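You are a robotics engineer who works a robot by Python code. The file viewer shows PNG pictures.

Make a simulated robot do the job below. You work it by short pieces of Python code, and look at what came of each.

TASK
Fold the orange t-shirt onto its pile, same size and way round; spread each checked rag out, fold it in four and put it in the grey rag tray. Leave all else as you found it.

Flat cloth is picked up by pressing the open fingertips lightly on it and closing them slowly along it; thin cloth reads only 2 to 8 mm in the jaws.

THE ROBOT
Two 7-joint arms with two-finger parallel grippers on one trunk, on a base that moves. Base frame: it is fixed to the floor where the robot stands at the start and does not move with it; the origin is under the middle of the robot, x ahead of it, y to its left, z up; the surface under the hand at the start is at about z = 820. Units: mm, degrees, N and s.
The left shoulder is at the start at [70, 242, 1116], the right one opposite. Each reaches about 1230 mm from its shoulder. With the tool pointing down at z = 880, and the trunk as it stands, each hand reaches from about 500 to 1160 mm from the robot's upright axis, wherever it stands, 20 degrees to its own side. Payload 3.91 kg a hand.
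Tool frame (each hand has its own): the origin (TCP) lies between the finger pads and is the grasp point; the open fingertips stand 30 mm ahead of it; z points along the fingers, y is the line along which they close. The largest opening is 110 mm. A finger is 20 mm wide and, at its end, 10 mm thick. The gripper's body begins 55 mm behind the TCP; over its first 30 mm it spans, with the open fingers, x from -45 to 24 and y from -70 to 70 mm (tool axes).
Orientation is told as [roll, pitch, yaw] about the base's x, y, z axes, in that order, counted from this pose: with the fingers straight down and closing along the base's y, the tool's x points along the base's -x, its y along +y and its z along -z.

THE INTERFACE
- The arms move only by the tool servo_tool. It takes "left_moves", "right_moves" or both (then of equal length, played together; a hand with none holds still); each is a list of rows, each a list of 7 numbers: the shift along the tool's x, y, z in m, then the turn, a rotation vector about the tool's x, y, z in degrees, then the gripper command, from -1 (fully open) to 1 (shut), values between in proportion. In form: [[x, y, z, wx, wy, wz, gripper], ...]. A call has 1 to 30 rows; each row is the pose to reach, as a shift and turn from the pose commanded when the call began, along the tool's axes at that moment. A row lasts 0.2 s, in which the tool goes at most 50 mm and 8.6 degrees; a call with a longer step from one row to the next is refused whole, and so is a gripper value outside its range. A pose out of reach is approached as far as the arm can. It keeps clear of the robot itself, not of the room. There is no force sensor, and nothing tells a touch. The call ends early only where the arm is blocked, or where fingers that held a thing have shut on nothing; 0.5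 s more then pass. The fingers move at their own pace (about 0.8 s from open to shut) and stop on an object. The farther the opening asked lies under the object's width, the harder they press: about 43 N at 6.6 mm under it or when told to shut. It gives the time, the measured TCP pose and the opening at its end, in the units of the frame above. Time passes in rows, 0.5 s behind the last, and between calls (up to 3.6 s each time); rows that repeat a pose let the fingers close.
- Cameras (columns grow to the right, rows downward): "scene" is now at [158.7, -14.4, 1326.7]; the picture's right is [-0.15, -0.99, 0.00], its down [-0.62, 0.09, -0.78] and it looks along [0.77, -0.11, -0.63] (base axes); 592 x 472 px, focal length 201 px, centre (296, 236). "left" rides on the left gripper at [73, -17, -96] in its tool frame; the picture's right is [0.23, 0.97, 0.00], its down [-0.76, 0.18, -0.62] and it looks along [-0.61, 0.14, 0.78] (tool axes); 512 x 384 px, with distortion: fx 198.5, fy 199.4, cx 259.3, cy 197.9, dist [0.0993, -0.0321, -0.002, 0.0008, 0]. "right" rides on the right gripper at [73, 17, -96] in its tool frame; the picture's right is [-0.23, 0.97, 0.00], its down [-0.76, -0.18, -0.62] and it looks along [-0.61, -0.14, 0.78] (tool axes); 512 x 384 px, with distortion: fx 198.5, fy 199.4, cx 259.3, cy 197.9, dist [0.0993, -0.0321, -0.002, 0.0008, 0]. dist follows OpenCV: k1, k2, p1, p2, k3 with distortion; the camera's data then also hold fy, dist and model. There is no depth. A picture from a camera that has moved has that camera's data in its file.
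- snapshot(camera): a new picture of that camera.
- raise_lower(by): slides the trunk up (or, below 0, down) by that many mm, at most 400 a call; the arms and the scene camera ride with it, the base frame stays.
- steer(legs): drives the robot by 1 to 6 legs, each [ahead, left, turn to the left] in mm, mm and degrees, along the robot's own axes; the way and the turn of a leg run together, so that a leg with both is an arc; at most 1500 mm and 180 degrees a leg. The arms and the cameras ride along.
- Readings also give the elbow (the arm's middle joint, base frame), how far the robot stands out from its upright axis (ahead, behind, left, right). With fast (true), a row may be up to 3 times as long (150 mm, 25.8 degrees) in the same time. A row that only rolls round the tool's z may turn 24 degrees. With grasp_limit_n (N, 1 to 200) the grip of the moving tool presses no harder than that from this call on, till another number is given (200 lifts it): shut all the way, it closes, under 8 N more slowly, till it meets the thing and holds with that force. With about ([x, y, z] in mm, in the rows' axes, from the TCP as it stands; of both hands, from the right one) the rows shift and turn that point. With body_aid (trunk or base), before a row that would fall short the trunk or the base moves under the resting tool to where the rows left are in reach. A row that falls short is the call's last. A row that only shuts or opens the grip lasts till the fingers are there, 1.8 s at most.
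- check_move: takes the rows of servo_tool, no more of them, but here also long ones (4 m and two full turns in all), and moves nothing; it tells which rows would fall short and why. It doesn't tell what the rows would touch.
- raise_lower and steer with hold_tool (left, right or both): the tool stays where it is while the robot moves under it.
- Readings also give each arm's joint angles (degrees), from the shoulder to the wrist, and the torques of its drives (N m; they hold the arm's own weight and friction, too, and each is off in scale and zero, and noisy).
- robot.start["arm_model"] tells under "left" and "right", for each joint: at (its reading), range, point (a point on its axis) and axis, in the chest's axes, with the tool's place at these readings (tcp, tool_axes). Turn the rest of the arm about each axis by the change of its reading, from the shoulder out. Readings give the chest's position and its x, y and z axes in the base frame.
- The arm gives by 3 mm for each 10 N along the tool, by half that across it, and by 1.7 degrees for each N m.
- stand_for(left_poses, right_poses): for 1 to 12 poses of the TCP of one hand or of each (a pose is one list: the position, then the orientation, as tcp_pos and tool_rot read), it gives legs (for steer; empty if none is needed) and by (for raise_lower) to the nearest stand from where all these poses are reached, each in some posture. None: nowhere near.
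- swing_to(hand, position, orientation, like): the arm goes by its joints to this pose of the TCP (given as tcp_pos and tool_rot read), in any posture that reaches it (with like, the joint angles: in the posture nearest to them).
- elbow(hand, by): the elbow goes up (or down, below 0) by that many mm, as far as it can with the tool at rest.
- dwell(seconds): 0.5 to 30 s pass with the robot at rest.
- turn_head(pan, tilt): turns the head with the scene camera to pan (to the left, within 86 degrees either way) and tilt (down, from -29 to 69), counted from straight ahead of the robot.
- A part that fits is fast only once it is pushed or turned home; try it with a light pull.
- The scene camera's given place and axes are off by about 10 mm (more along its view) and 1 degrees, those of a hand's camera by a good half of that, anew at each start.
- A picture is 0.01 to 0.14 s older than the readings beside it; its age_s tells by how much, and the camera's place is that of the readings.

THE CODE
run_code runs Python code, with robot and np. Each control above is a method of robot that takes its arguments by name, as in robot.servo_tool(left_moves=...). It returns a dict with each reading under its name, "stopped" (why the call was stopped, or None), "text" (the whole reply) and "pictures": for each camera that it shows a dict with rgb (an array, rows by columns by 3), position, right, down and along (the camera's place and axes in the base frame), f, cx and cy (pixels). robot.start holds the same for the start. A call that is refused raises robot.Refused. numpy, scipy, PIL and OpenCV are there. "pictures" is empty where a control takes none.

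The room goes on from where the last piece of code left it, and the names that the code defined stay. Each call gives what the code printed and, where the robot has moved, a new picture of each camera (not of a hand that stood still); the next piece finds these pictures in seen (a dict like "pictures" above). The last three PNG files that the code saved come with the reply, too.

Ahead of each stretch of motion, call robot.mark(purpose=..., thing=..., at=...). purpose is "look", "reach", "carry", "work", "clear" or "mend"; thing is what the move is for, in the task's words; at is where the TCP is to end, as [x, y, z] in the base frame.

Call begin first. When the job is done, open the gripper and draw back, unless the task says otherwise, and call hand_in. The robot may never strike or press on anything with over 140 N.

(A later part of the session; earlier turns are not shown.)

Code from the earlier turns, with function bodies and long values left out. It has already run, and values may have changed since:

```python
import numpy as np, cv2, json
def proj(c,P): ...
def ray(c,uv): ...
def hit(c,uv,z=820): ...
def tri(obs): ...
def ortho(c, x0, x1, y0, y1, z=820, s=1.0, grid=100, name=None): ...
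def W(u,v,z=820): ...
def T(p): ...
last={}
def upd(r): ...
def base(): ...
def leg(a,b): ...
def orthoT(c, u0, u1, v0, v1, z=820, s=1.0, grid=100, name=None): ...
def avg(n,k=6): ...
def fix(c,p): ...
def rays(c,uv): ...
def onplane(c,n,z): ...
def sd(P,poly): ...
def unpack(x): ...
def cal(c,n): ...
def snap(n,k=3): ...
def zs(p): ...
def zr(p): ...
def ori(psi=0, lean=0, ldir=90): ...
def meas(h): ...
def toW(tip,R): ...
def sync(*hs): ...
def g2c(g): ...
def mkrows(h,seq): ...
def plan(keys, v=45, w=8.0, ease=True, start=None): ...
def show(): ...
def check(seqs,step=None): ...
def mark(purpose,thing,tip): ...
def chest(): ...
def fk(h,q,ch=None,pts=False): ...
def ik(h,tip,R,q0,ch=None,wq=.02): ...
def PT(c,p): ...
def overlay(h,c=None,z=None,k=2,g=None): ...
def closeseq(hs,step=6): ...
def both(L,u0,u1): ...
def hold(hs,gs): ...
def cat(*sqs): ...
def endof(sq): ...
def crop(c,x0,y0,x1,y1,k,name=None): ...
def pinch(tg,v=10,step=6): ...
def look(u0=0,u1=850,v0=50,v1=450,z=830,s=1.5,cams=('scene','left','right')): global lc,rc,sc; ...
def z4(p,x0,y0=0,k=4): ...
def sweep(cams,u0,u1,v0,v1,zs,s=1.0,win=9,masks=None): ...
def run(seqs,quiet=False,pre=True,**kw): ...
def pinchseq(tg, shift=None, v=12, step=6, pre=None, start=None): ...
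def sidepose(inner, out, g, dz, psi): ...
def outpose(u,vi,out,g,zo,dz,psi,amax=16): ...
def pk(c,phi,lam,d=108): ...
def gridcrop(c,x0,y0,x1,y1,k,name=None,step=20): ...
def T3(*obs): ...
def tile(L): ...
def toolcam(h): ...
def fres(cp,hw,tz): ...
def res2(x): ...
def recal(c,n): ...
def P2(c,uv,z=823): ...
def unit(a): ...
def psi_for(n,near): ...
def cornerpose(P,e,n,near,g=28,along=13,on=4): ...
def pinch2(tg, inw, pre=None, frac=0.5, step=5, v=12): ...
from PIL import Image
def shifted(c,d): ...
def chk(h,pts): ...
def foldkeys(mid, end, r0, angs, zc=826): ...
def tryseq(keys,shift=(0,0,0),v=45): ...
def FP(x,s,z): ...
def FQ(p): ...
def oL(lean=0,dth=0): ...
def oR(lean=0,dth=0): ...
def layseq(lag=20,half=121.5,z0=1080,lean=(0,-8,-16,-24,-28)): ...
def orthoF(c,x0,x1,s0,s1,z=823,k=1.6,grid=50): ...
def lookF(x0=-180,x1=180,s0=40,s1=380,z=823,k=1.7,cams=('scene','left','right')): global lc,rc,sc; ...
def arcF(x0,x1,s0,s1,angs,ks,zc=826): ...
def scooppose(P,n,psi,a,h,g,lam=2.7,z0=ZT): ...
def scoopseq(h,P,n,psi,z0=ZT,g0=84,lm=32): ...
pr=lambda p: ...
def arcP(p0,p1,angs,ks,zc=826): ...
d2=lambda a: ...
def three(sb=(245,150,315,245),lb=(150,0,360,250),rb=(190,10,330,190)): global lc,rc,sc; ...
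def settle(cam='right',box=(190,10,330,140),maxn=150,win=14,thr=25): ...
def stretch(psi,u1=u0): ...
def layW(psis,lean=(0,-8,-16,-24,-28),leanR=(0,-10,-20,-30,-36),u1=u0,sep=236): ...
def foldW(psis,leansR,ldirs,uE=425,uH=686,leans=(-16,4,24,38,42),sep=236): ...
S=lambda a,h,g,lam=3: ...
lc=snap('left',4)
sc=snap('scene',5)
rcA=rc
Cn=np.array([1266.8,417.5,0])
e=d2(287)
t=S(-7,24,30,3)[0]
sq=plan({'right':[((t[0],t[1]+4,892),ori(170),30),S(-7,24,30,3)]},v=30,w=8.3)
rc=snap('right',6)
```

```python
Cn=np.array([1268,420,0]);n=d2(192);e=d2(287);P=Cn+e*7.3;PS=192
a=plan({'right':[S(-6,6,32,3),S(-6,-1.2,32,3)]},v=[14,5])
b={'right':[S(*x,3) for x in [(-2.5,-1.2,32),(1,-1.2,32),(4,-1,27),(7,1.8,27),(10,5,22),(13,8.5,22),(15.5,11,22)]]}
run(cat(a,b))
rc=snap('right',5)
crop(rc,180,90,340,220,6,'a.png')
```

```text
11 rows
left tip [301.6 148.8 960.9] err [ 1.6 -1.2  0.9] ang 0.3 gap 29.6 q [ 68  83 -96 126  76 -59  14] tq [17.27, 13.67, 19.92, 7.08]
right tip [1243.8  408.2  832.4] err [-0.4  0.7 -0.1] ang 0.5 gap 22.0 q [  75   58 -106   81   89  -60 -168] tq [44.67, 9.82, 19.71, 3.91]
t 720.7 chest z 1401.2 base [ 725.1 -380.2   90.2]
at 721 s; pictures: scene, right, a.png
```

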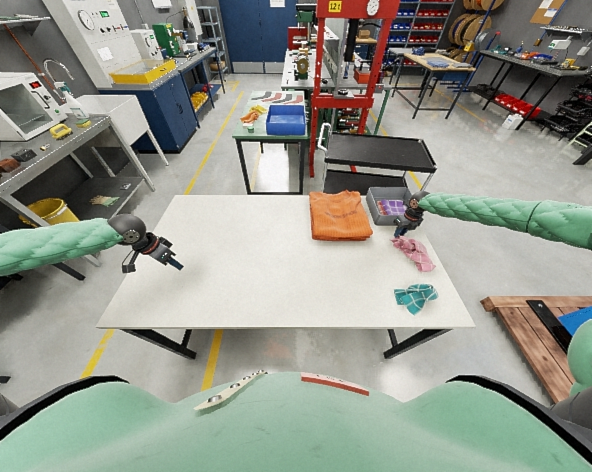

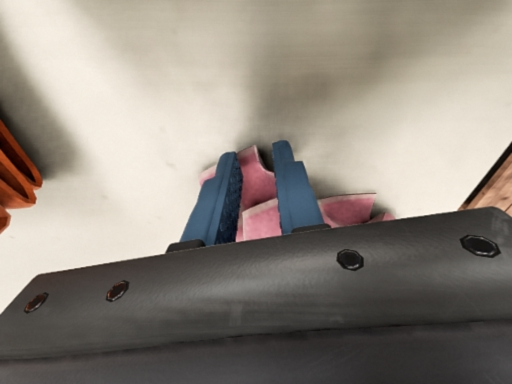

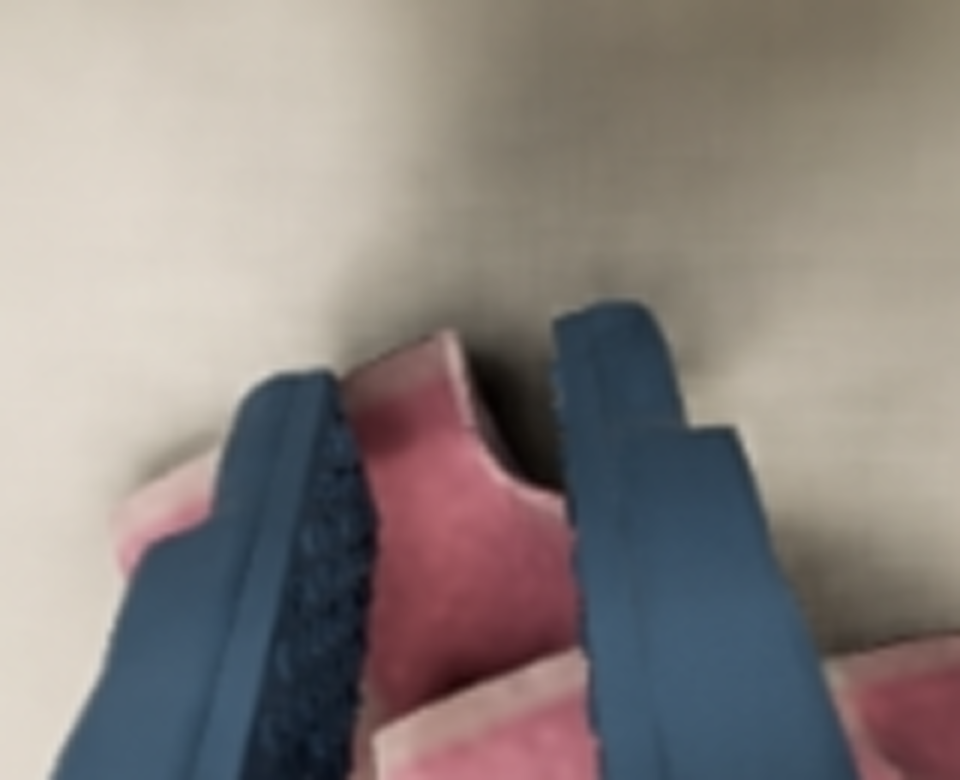

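```python
rc=snap('right',20);im=crop(rc,225,125,295,205,12).astype(float)/255
Image.fromarray((np.clip(im**.55*1.15,0,1)*255).astype(np.uint8)).save('a.png')
orthoT(rc,1190,1330,340,450,z=826,s=7,grid=25,name='b.png')
```

```text
at 721 s; pictures: a.png, b.png
```

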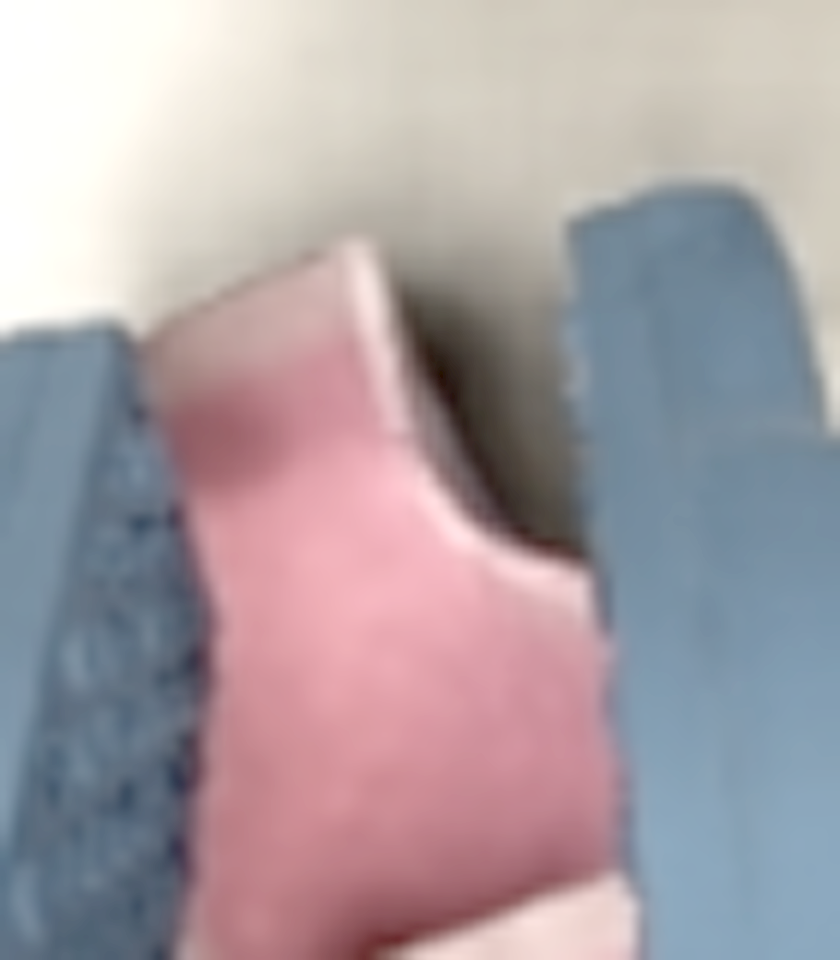

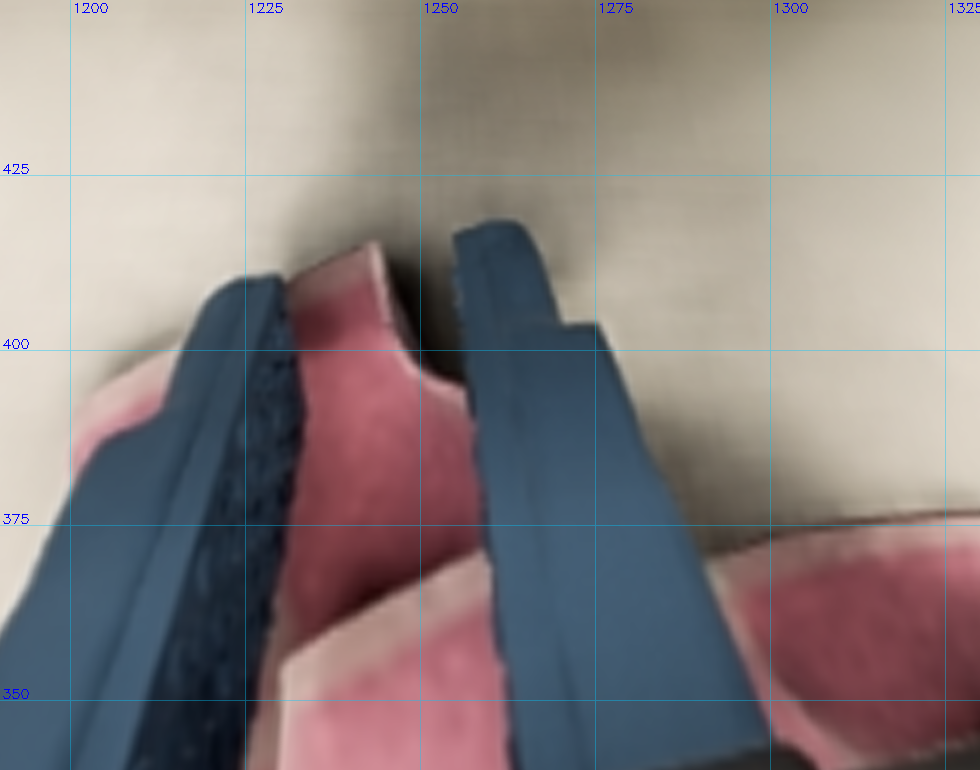

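```python
mark('mend','pink checked rag',S(-8,16,30,3)[0])
run({'right':[S(*x,3) for x in [(9,11,27),(0,11,32),(-8,16,32)]]})
rc=snap('right',10);crop(rc,180,100,420,240,4,'a.png')
orthoT(rc,1190,1390,320,450,z=822,s=5.5,grid=25,name='b.png')
```

```text
3 rows
left tip [301.7 148.7 961. ] err [ 1.7 -1.3  1. ] ang 0.3 gap 29.6 q [ 68  83 -96 126  76 -59  14] tq [17.16, 13.57, 19.74, 6.75]
right tip [1262.   412.3  837.9] err [-0.3  1.   0.1] ang 0.5 gap 32.0 q [  74   58 -105   79   90  -60 -170] tq [44.92, 9.85, 19.99, 4.21]
t 721.9 chest z 1401.2 base [ 725.1 -380.2   90.2]
at 722 s; pictures: scene, right, a.png, b.png
```

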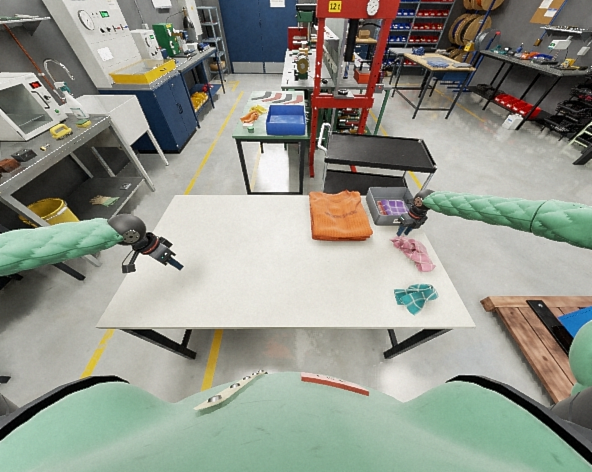

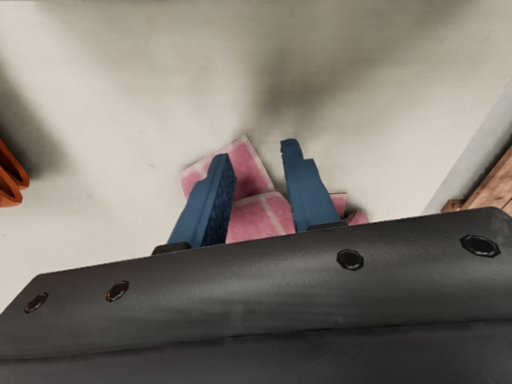

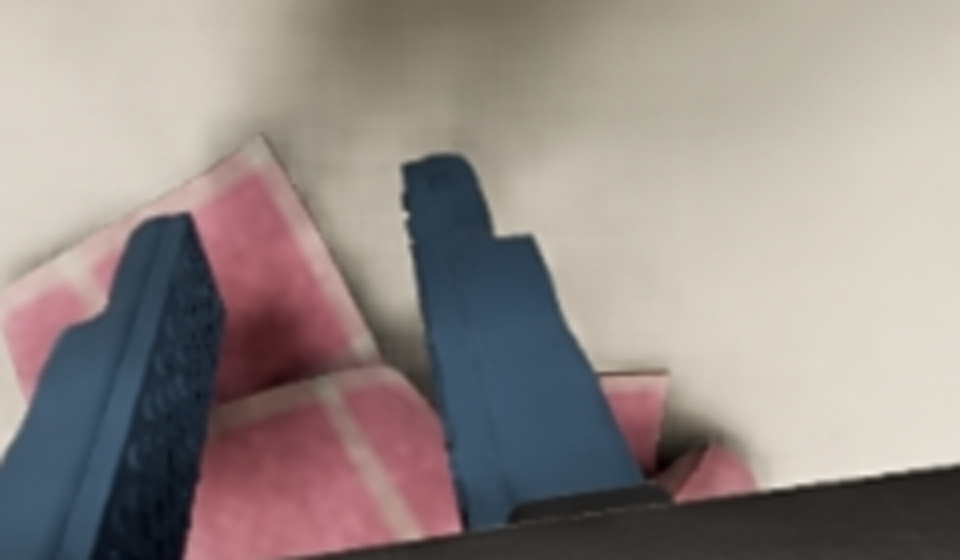

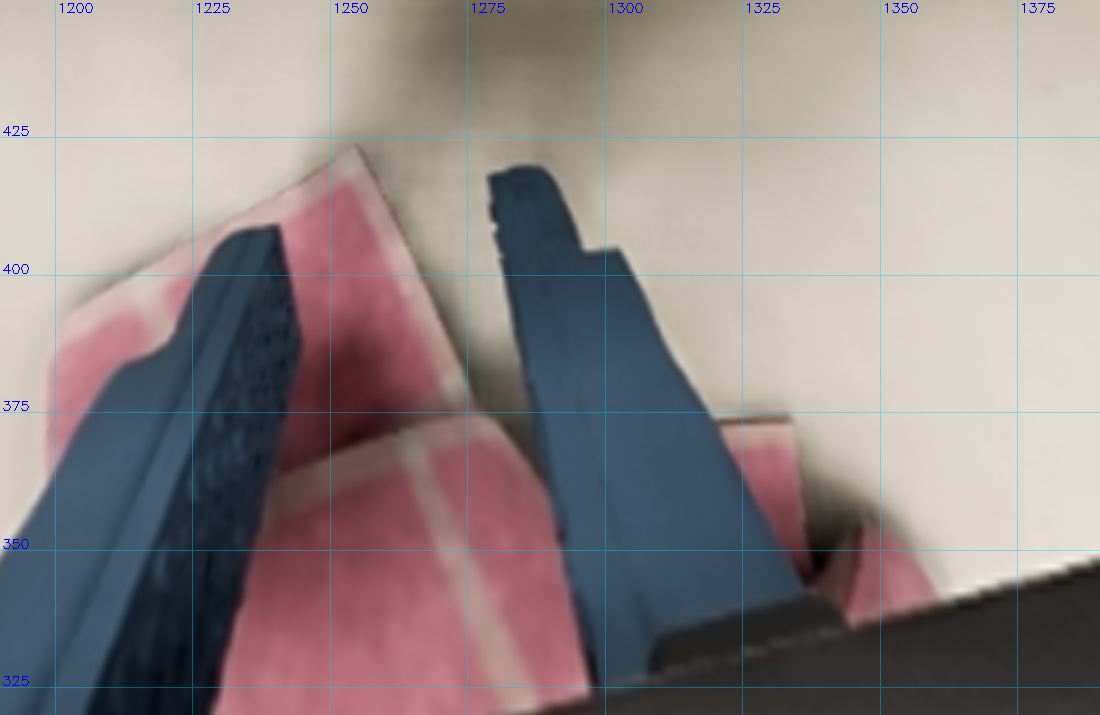

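```python
Cn=np.array([1254.6,422.5,0]);n=d2(193.5);e=d2(283.5);P=Cn+e*6;PS=193.5
a=plan({'right':[S(-11,6,36,3),S(-10,-1.3,36,3)]},v=[14,5])
b={'right':[S(*x,3) for x in [(-6,-1.3,36),(-2.5,-1.3,31),(0,-.3,31),(2.5,3,31),(5,6.5,26),(8,10,26),(11,12.5,26)]]}
run(cat(a,b))
rc=snap('right',10);im=crop(rc,215,115,305,205,10).astype(float)/255
Image.fromarray((np.clip(im**.7*1.1,0,1)*255).astype(np.uint8)).save('a.png')
```

```text
11 rows
left tip [301.6 148.8 960.9] err [ 1.6 -1.2  0.9] ang 0.3 gap 29.6 q [ 68  83 -96 126  76 -59  14] tq [17.15, 13.1, 19.92, 5.96]
right tip [1232.5  411.8  834.3] err [-0.2  0.8  0.2] ang 0.5 gap 26.4 q [  74   57 -104   81   88  -60 -169] tq [45.2, 9.79, 20.16, 4.65]
t 724.7 chest z 1401.2 base [ 725.1 -380.2   90.2]
at 725 s; pictures: scene, right, a.png
```

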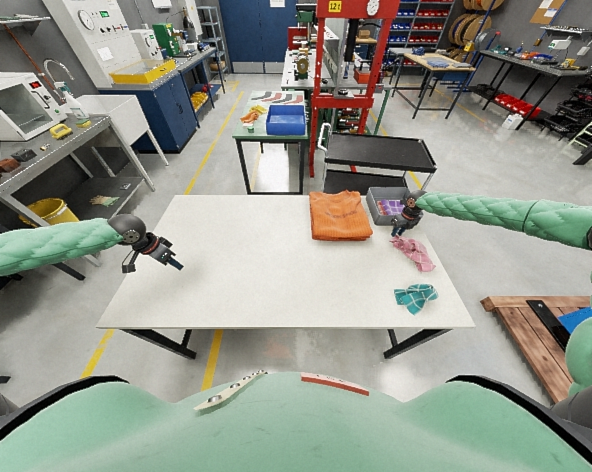

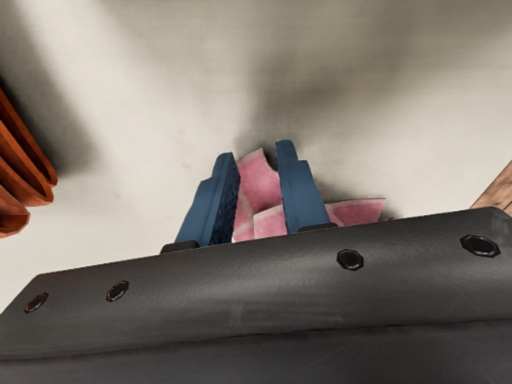

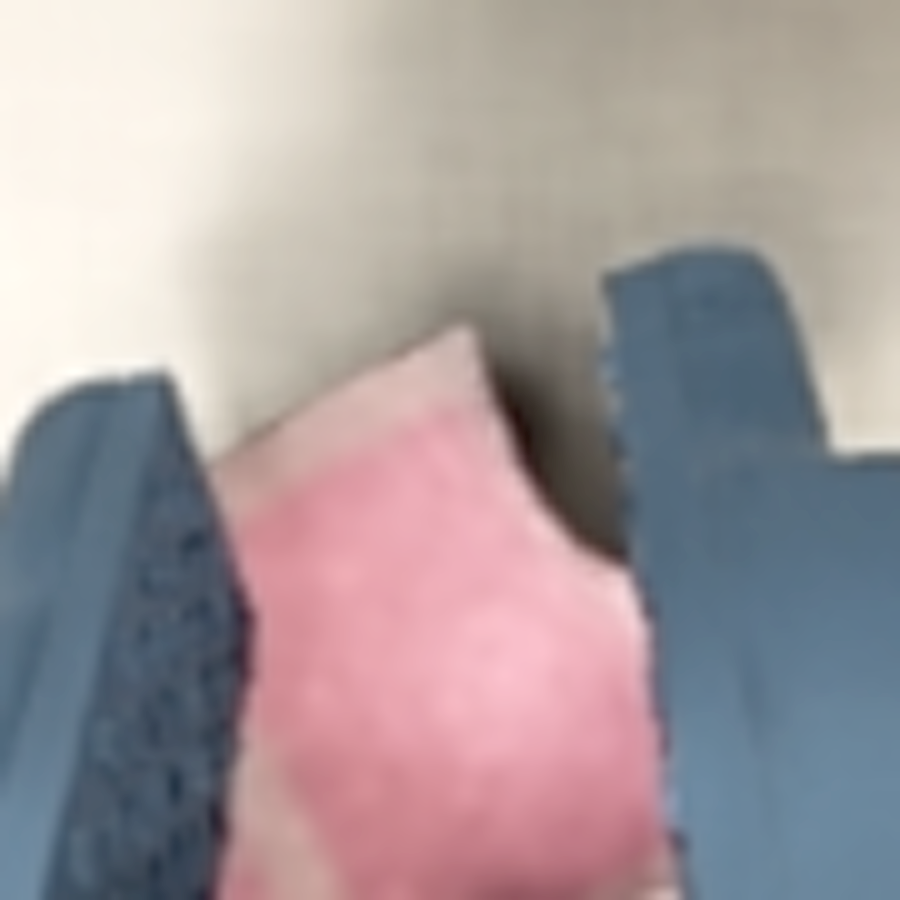

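```python
def S2(a,h,g,l): t,R,g=S(a,h,g,3);return t+e*l,R,g
b={'right':[S2(12.5,9.5,26,1.5),S2(14,6,20,3.5),S2(15,4,14,5),S2(16,3.8,6,5)]}
t,R,_=S2(16.5,3.8,2,5);b['right']+=[(t,R,0),(t,R,0)]
run(b)
rc=snap('right',4);i1=crop(rc,200,110,320,220,4)
assert last['right_finger_gap']>1
mark('carry','pink checked rag',(700,380,1222))
run(plan({'right':[(t+[0,-4,60],ori(180),0)]},v=25))
rc=snap('right',4);Image.fromarray(np.hstack([i1,crop(rc,200,110,320,220,4)])).save('a.png');crop(snap('scene',4),380,205,450,280,10,'b.png')
```

```text
6 rows
left tip [301.5 148.7 960.9] err [ 1.5 -1.3  0.9] ang 0.3 gap 29.6 q [ 68  83 -96 126  76 -59  14] tq [17.06, 12.92, 19.96, 6.58]
right tip [1239.7  408.6  825.6] err [-0.4  0.9  0.8] ang 0.4 gap 1.6 q [  74   58 -106   80   89  -59 -169] tq [43.4, 9.91, 19.37, 3.55]
t 726.3 chest z 1401.0 base [ 725.1 -380.2   90.2]
4 rows
left tip [301.8 149.1 960.9] err [ 1.8 -0.9  0.9] ang 0.3 gap 29.6 q [ 68  83 -96 126  77 -59  14] tq [16.9, 14.06, 19.66, 6.49]
right tip [1240.4  404.2  884.6] err [ 0.2  0.5 -0.3] ang 0.6 gap 1.6 q [  79   60 -106   86   86  -64 -151] tq [43.43, 7.35, 21.17, 4.68]
t 727.6 chest z 1400.1 base [ 725.1 -380.2   90.2]
at 728 s; pictures: scene, right, a.png, b.png
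```

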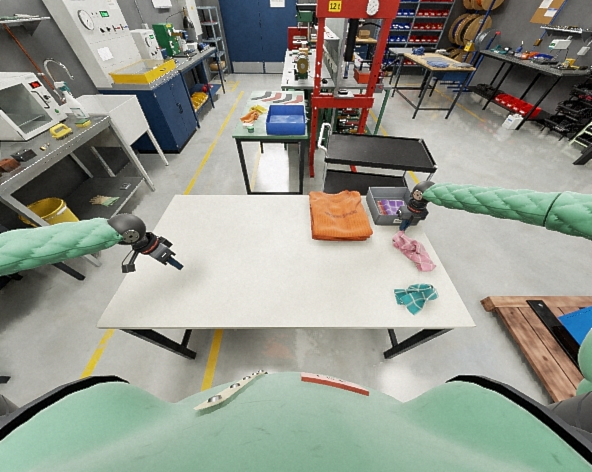

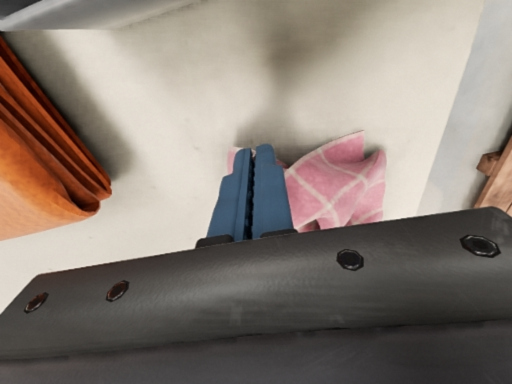

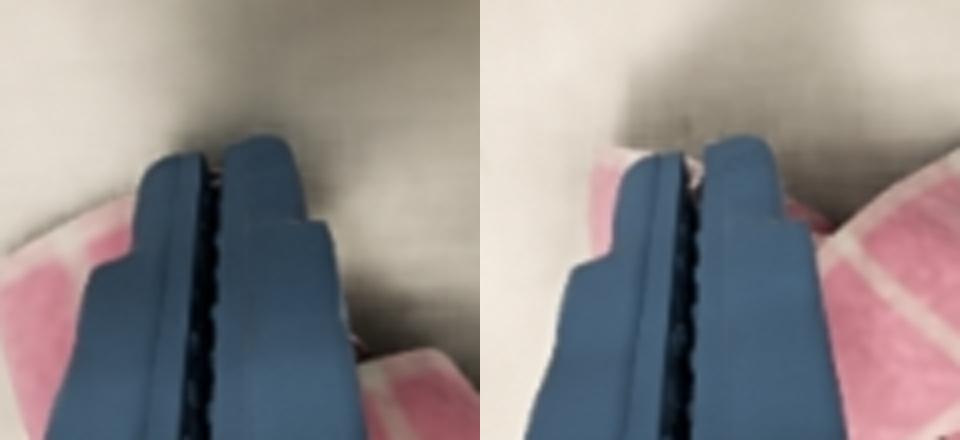

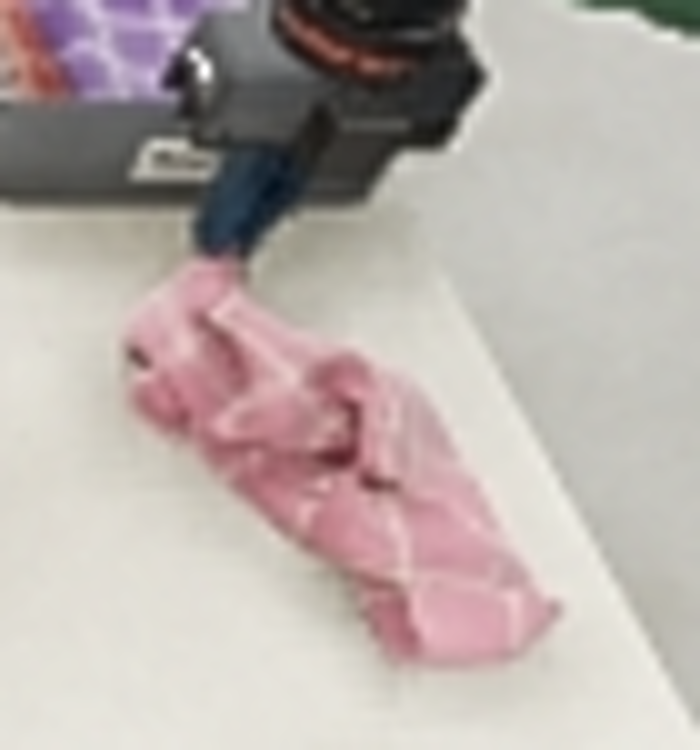

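```python
k={'right':[((1255,345,1060),ori(140),0),((1170,290,1230),ori(90),0),((930,270,1262),ori(30),0),((760,330,1245),ori(-15),0),((700,385,1230),ori(-35),0)],
   'left':[((330,165,968),ori(-30,18,30),30),((400,195,985),ori(-30,32,45),30),((490,230,1005),ori(-30,50,55),30),((560,252,1017),ori(-30,62,60),30),((590,262,1020),ori(-30,68,60),30)]}
sq=plan(k,v=[40,42,42,36,24],w=8.2);N=len(sq['left']);h=N//2
p1={a:s[:h] for a,s in sq.items()};p2={a:s[h:] for a,s in sq.items()}
run(p1,quiet=True);run(p2)
upd(robot.dwell(seconds=3))
three()
```

```text
15 rows
left tip [ 589.1  261.4 1020. ] err [-0.9 -0.6  0. ] ang 0.2 gap 29.6 q [ 44  60 -80 133 -13 -44  76] tq [22.57, 17.83, 18.16, 12.6]
right tip [ 699.   390.2 1229.3] err [-1.   5.2 -0.7] ang 0.6 gap 1.6 q [101  25 -98  98  99 -85 107] tq [55.33, 0.02, 23.07, 1.02]
t 735.4 chest z 1400.8 base [ 725.1 -380.2   90.2]
at 740 s; pictures: scene, right, left, a.png, b.png, c.png
```

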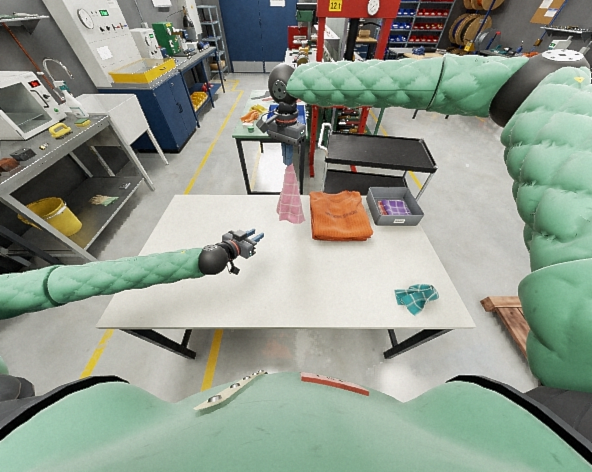

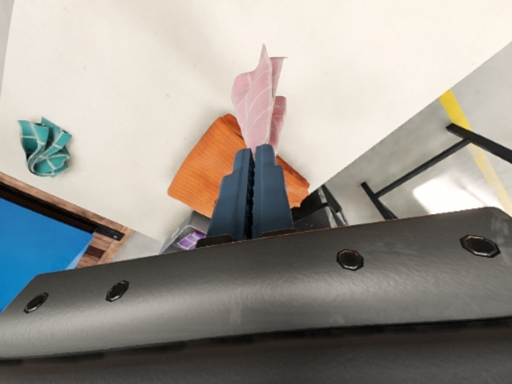

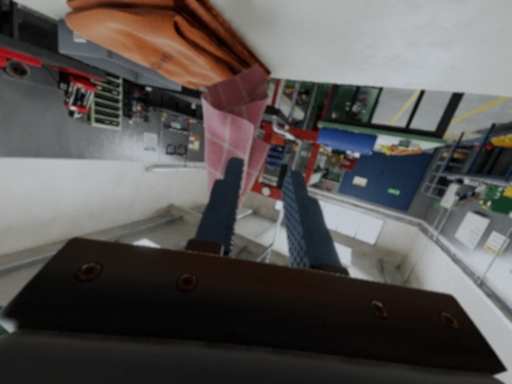

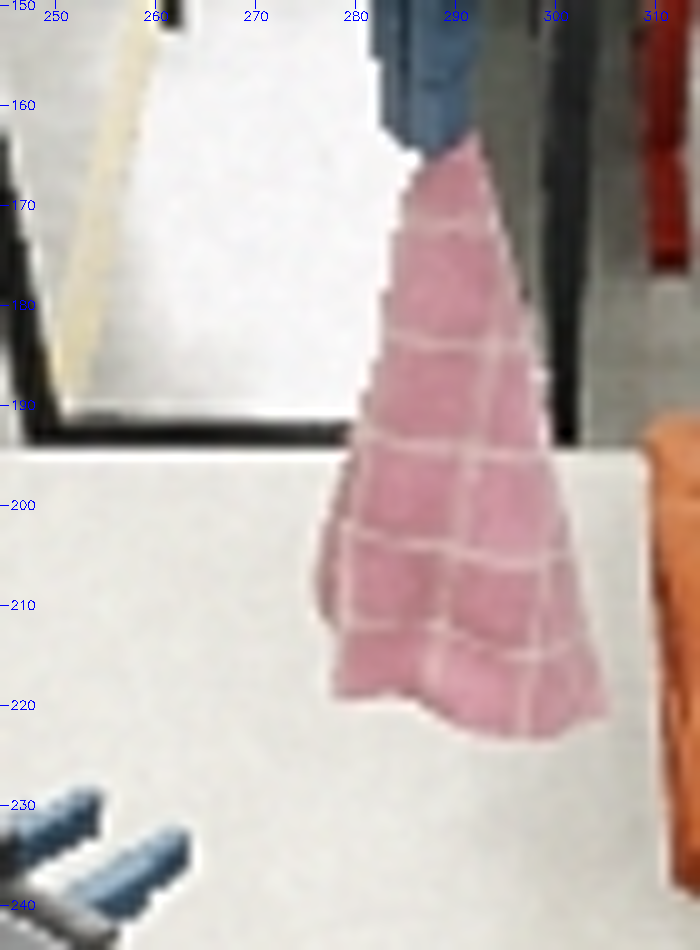

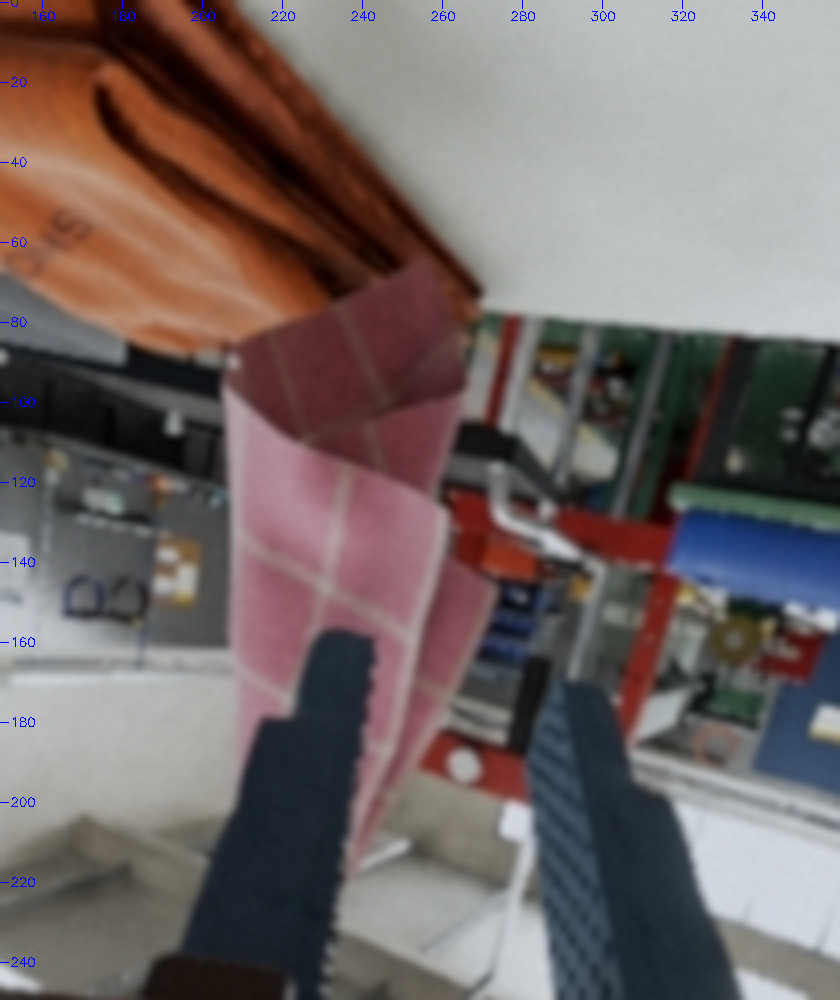

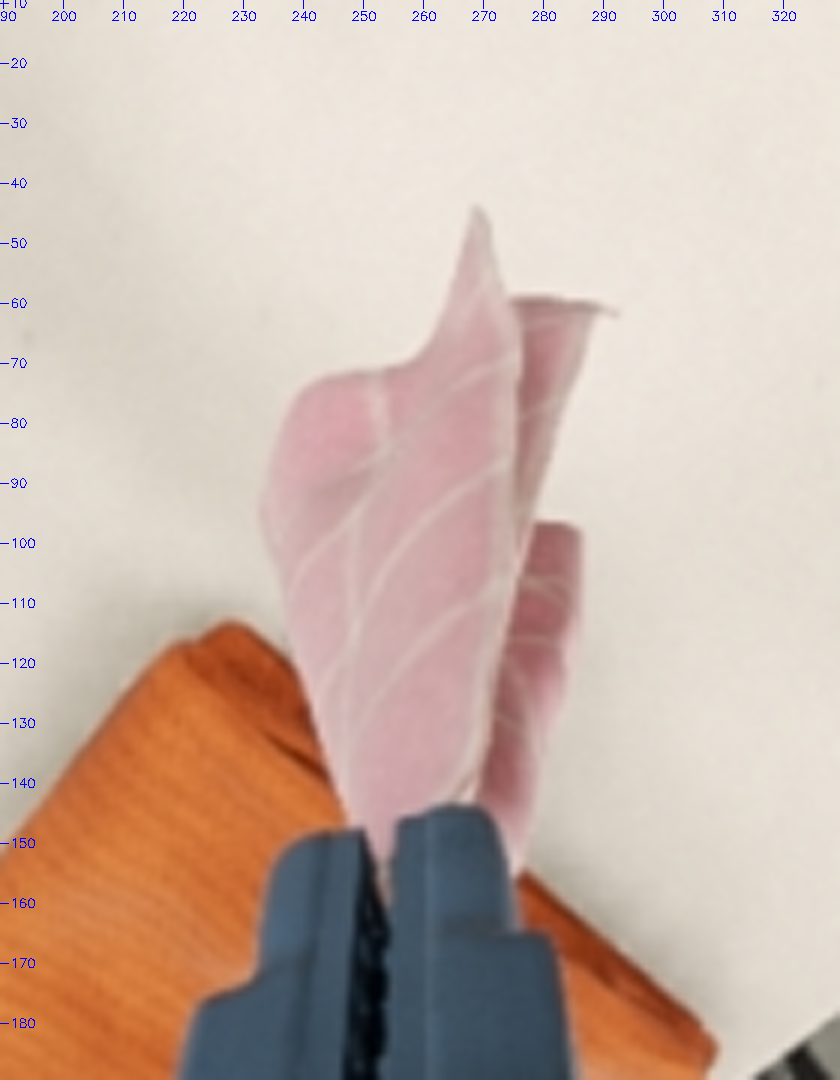

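```python
three(sb=(260,155,320,235),lb=(195,50,305,235),rb=(220,30,310,160))
print('want',T3((lc,(274,147.5)),(rc,(292.5,62))),'other',T3((lc,(261,126)),(rc,(268.5,44)),(sc,(278,219))))
print('hem',T3((lc,(260.5,176)),(rc,(283,77))))
for z in (1000,1015): print([P2(rc,p,z) for p in [(292.5,62),(275,59),(268.5,44),(260,68),(286,98)]])
```

```text
want (array([ 644.3,  406.1, 1003.8]), array([2.5, 2.5])) other (array([654.1, 370.1, 982.9]), array([3. , 2.3, 1.7]))
hem (array([ 658.6,  403.2, 1047.8]), array([7.2, 7.2]))
[array([ 646.6,  405.8, 1000. ]), array([ 660.5,  384.9, 1000. ]), array([ 655.1,  367.3, 1000. ]), array([ 681.9,  376. , 1000. ]), array([ 683. ,  431.7, 1000. ])]
[array([ 646.8,  403.4, 1015. ]), array([ 660.1,  383.4, 1015. ]), array([ 654.9,  366.5, 1015. ]), array([ 680.5,  374.8, 1015. ]), array([ 681.6,  428.2, 1015. ])]
at 740 s; pictures: a.png, b.png, c.png
```

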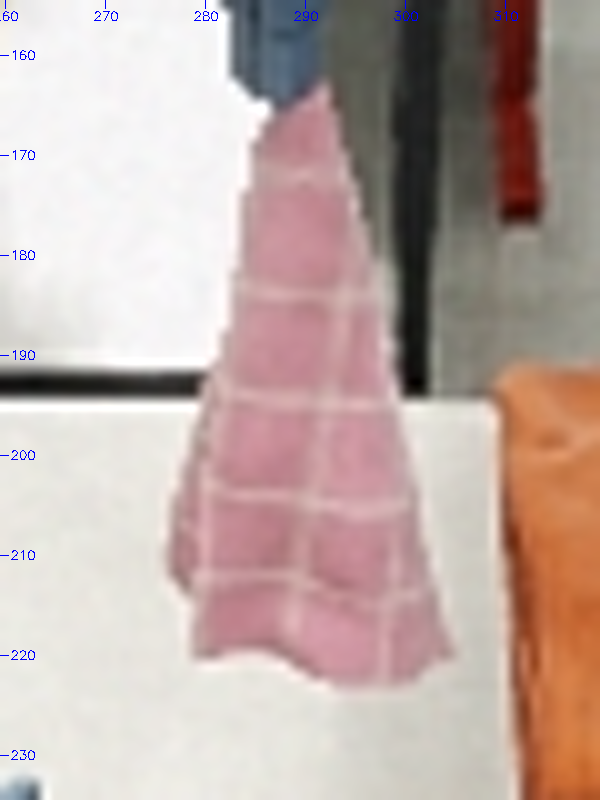

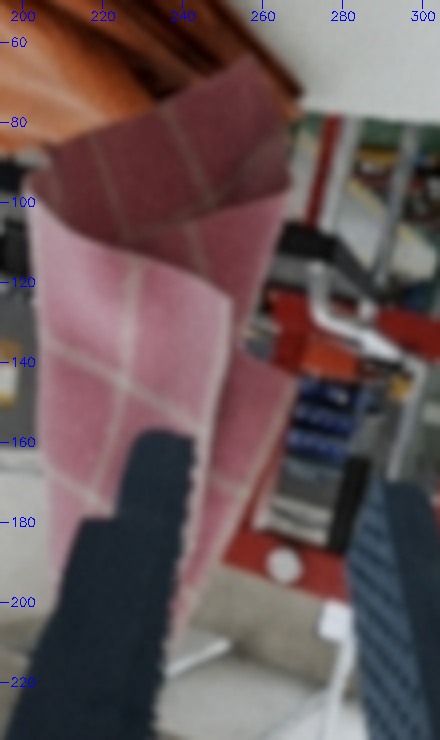

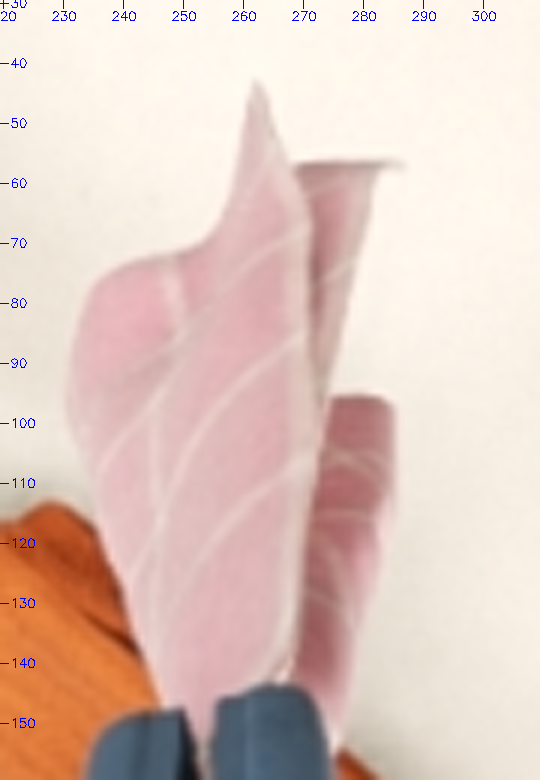

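```python
mark('reach','pink checked rag',(680,355,1008))
k={'right':[((682,402,1232),ori(65),0)],'left':[((625,292,1030),ori(-42,70,48),30)]}
run(plan(k,v=30,w=6))
upd(robot.dwell(seconds=4))
three(sb=(250,155,320,245),lb=(170,20,350,240),rb=(210,20,320,160))
```

```text
18 rows
left tip [ 624.7  291.7 1029.6] err [-0.3 -0.3 -0.4] ang 0.2 gap 29.6 q [ 50  59 -83 128  -8 -29  71] tq [25.9, 15.57, 19.36, 11.49]
right tip [ 681.7  407.5 1230.6] err [-0.3  5.5 -1.4] ang 0.4 gap 1.6 q [ 98  23 -94  95  96 -88   6] tq [56.68, 0.44, 22.66, 2.06]
t 743.8 chest z 1400.9 base [ 725.1 -380.2   90.2]
at 748 s; pictures: scene, right, left, a.png, b.png, c.png
```

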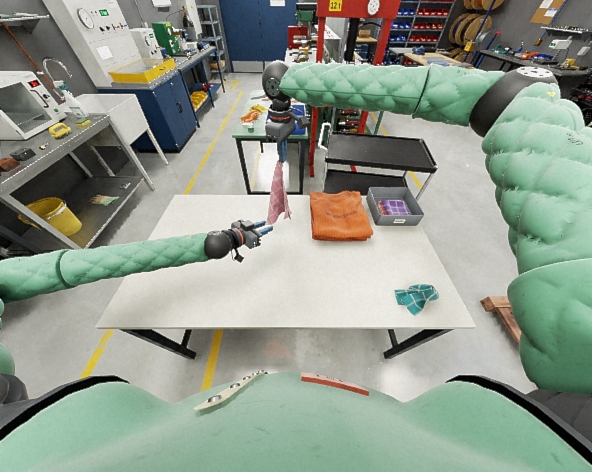

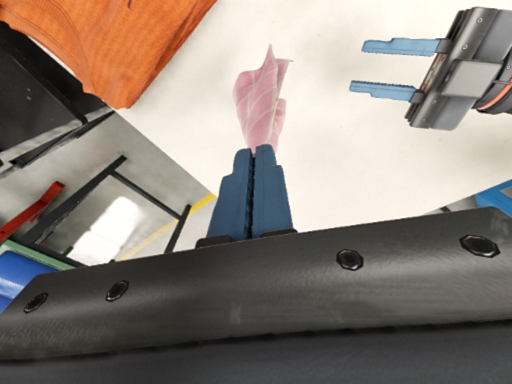

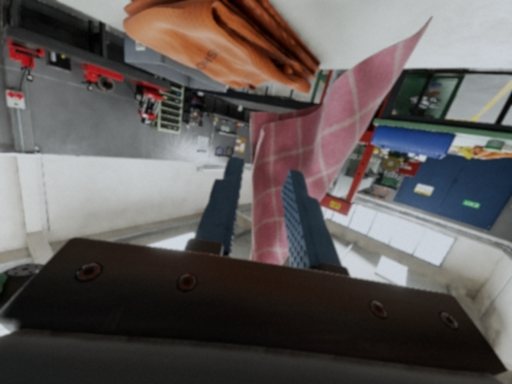

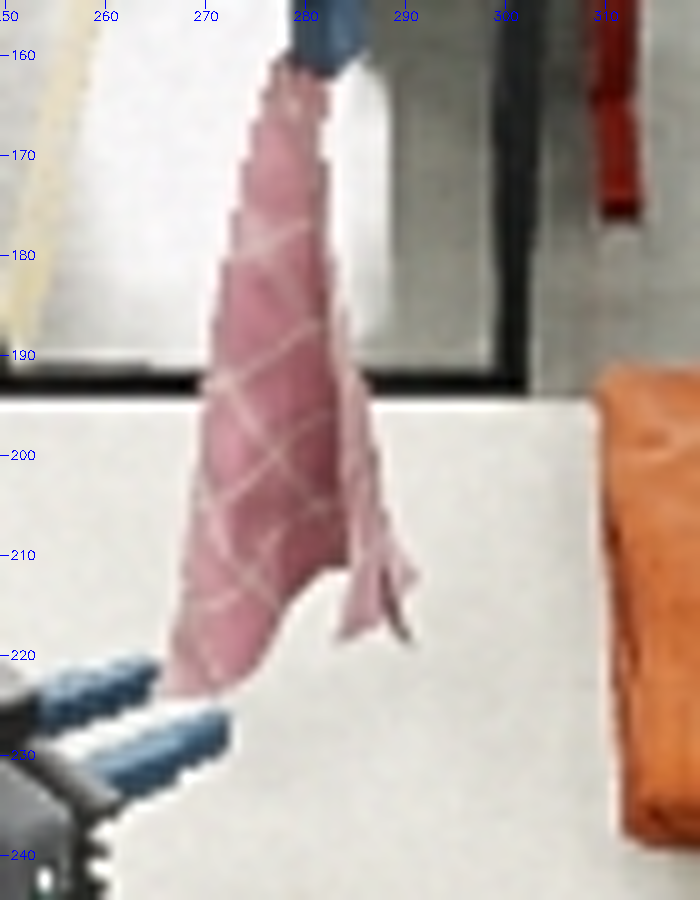

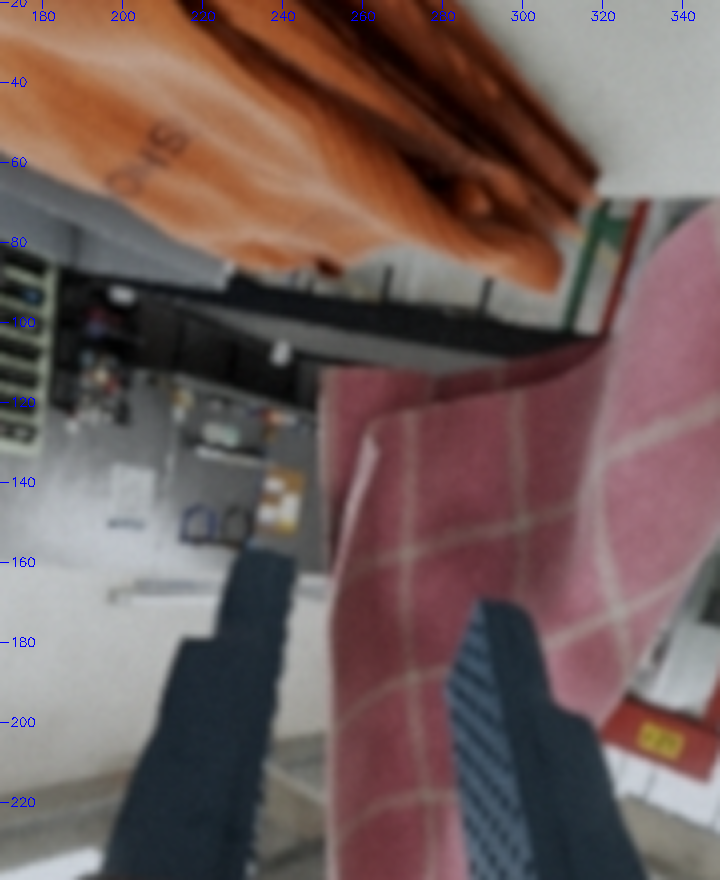

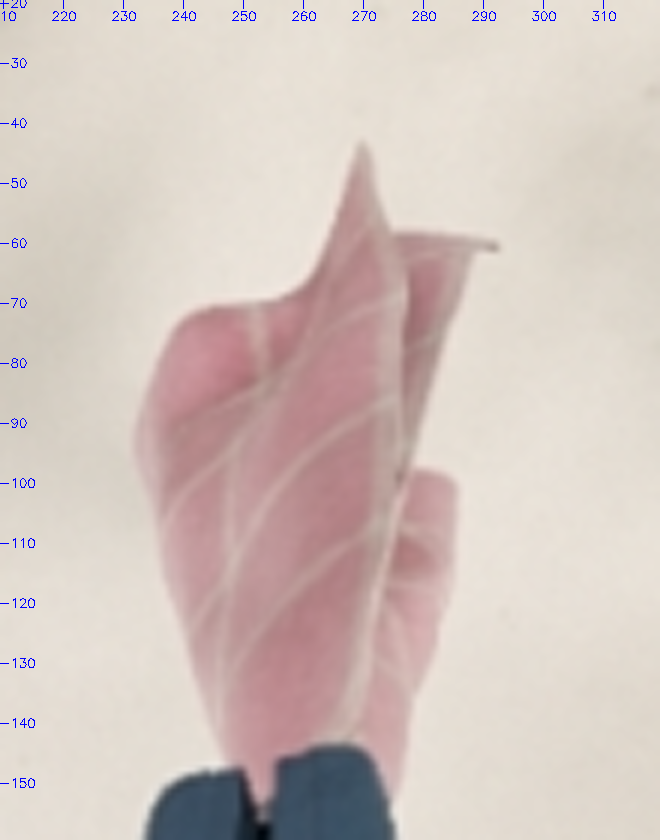

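```python
three(sb=(270,195,305,230),lb=(230,100,300,200),rb=(255,35,305,90))
gridcrop(lc,235,100,295,200,10,'b.png',10);gridcrop(rc,255,35,305,90,16,'c.png',5)
print('want',T3((lc,(263,129)),(rc,(292.5,60.5))),T3((lc,(263,129)),(rc,(292.5,60.5)),(sc,(283,218.5))))
print('hem',T3((lc,(254,165)),(rc,(288,61.5))),'bend',T3((lc,(262,124)),(rc,(276,58.5))),'other',T3((lc,(249.5,111.5)),(rc,(270,43))))
```

```text
want (array([ 677.3,  350.1, 1000.5]), array([0.5, 0.5])) (array([ 678.2,  351.8, 1002.4]), array([1.9, 1.9, 2.6]))
hem (array([ 685.3,  357.2, 1039.3]), array([1.1, 1.1])) bend (array([693. , 366.9, 995.3]), array([0.5, 0.5])) other (array([711.4, 363.7, 985.6]), array([0.2, 0.2]))
at 748 s; pictures: a.png, b.png, c.png
```

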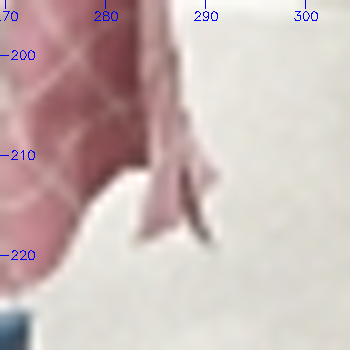

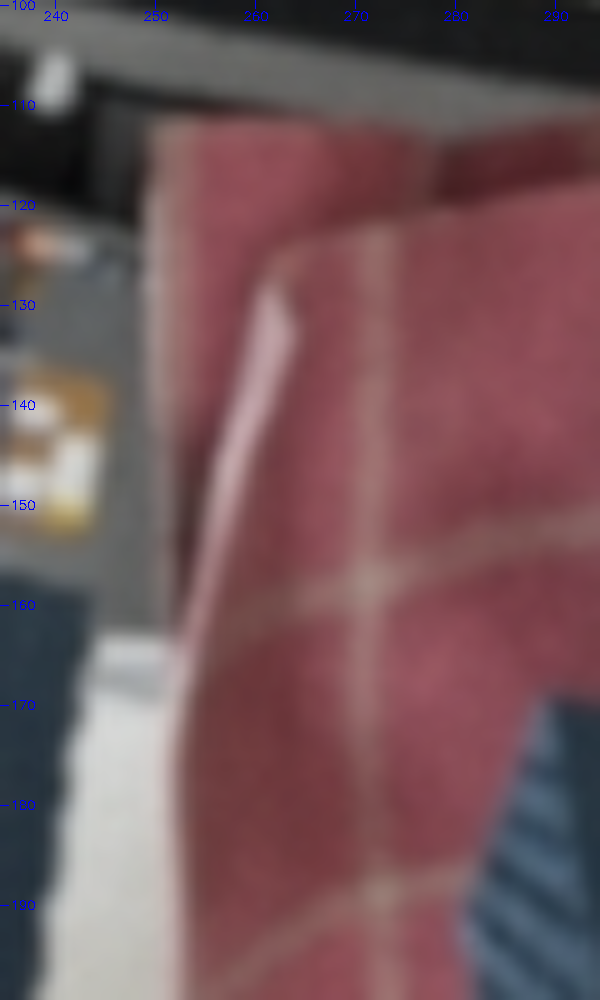

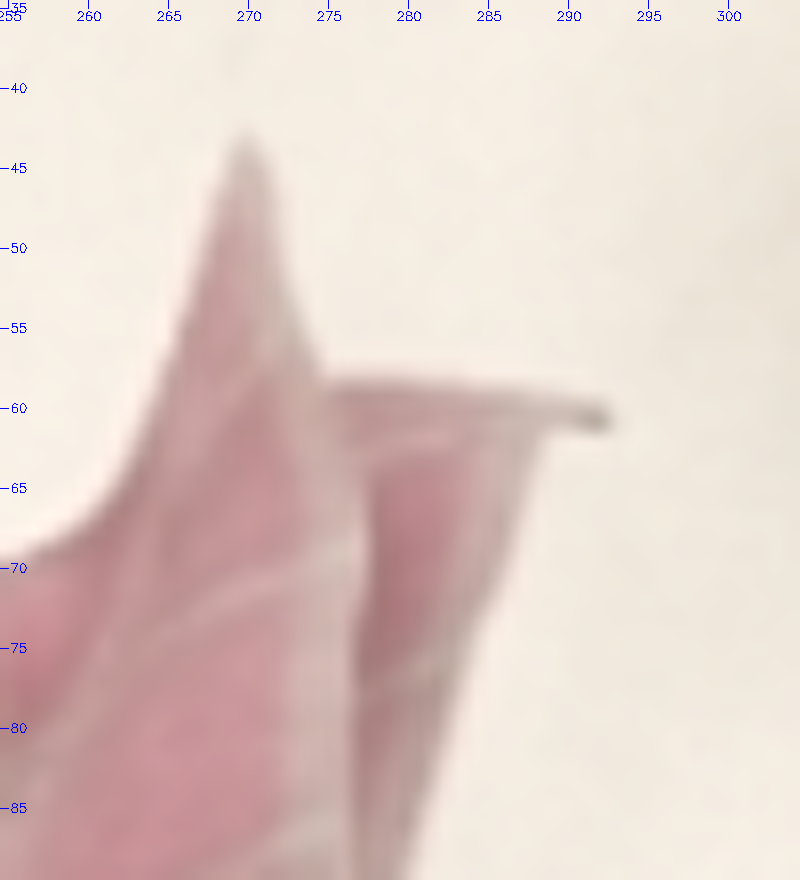

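```python
Cc=np.array([677.3,350,1002.]);Rl=ori(-43,74,47)
tg=Cc-Rl.apply([8,0,-12.5]);pre=tg-Rl.apply([0,0,28])
mark('reach','pink checked rag',tg)
run(plan({'left':[(pre,Rl,26)]},v=30))
three(sb=(265,170,325,245),lb=(220,100,310,220),rb=(255,20,345,110))
gridcrop(lc,225,110,305,210,9,'b.png',10);gridcrop(rc,255,30,345,90,10,'c.png',5)
```

```text
4 rows
left tip [ 668.1  340.5 1013.4] err [-0.5 -0.3 -0.5] ang 0.1 gap 25.6 q [ 48  52 -80 120 -13 -26  73] tq [29.25, 13.57, 20.73, 11.74]
right tip [ 681.1  407.8 1230.8] err [-0.9  5.8 -1.2] ang 0.4 gap 1.6 q [ 98  23 -94  95  96 -88   7] tq [57.77, 1.16, 22.85, 2.07]
t 749.7 chest z 1401.2 base [ 725.1 -380.2   90.2]
at 750 s; pictures: scene, left, a.png, b.png, c.png
```

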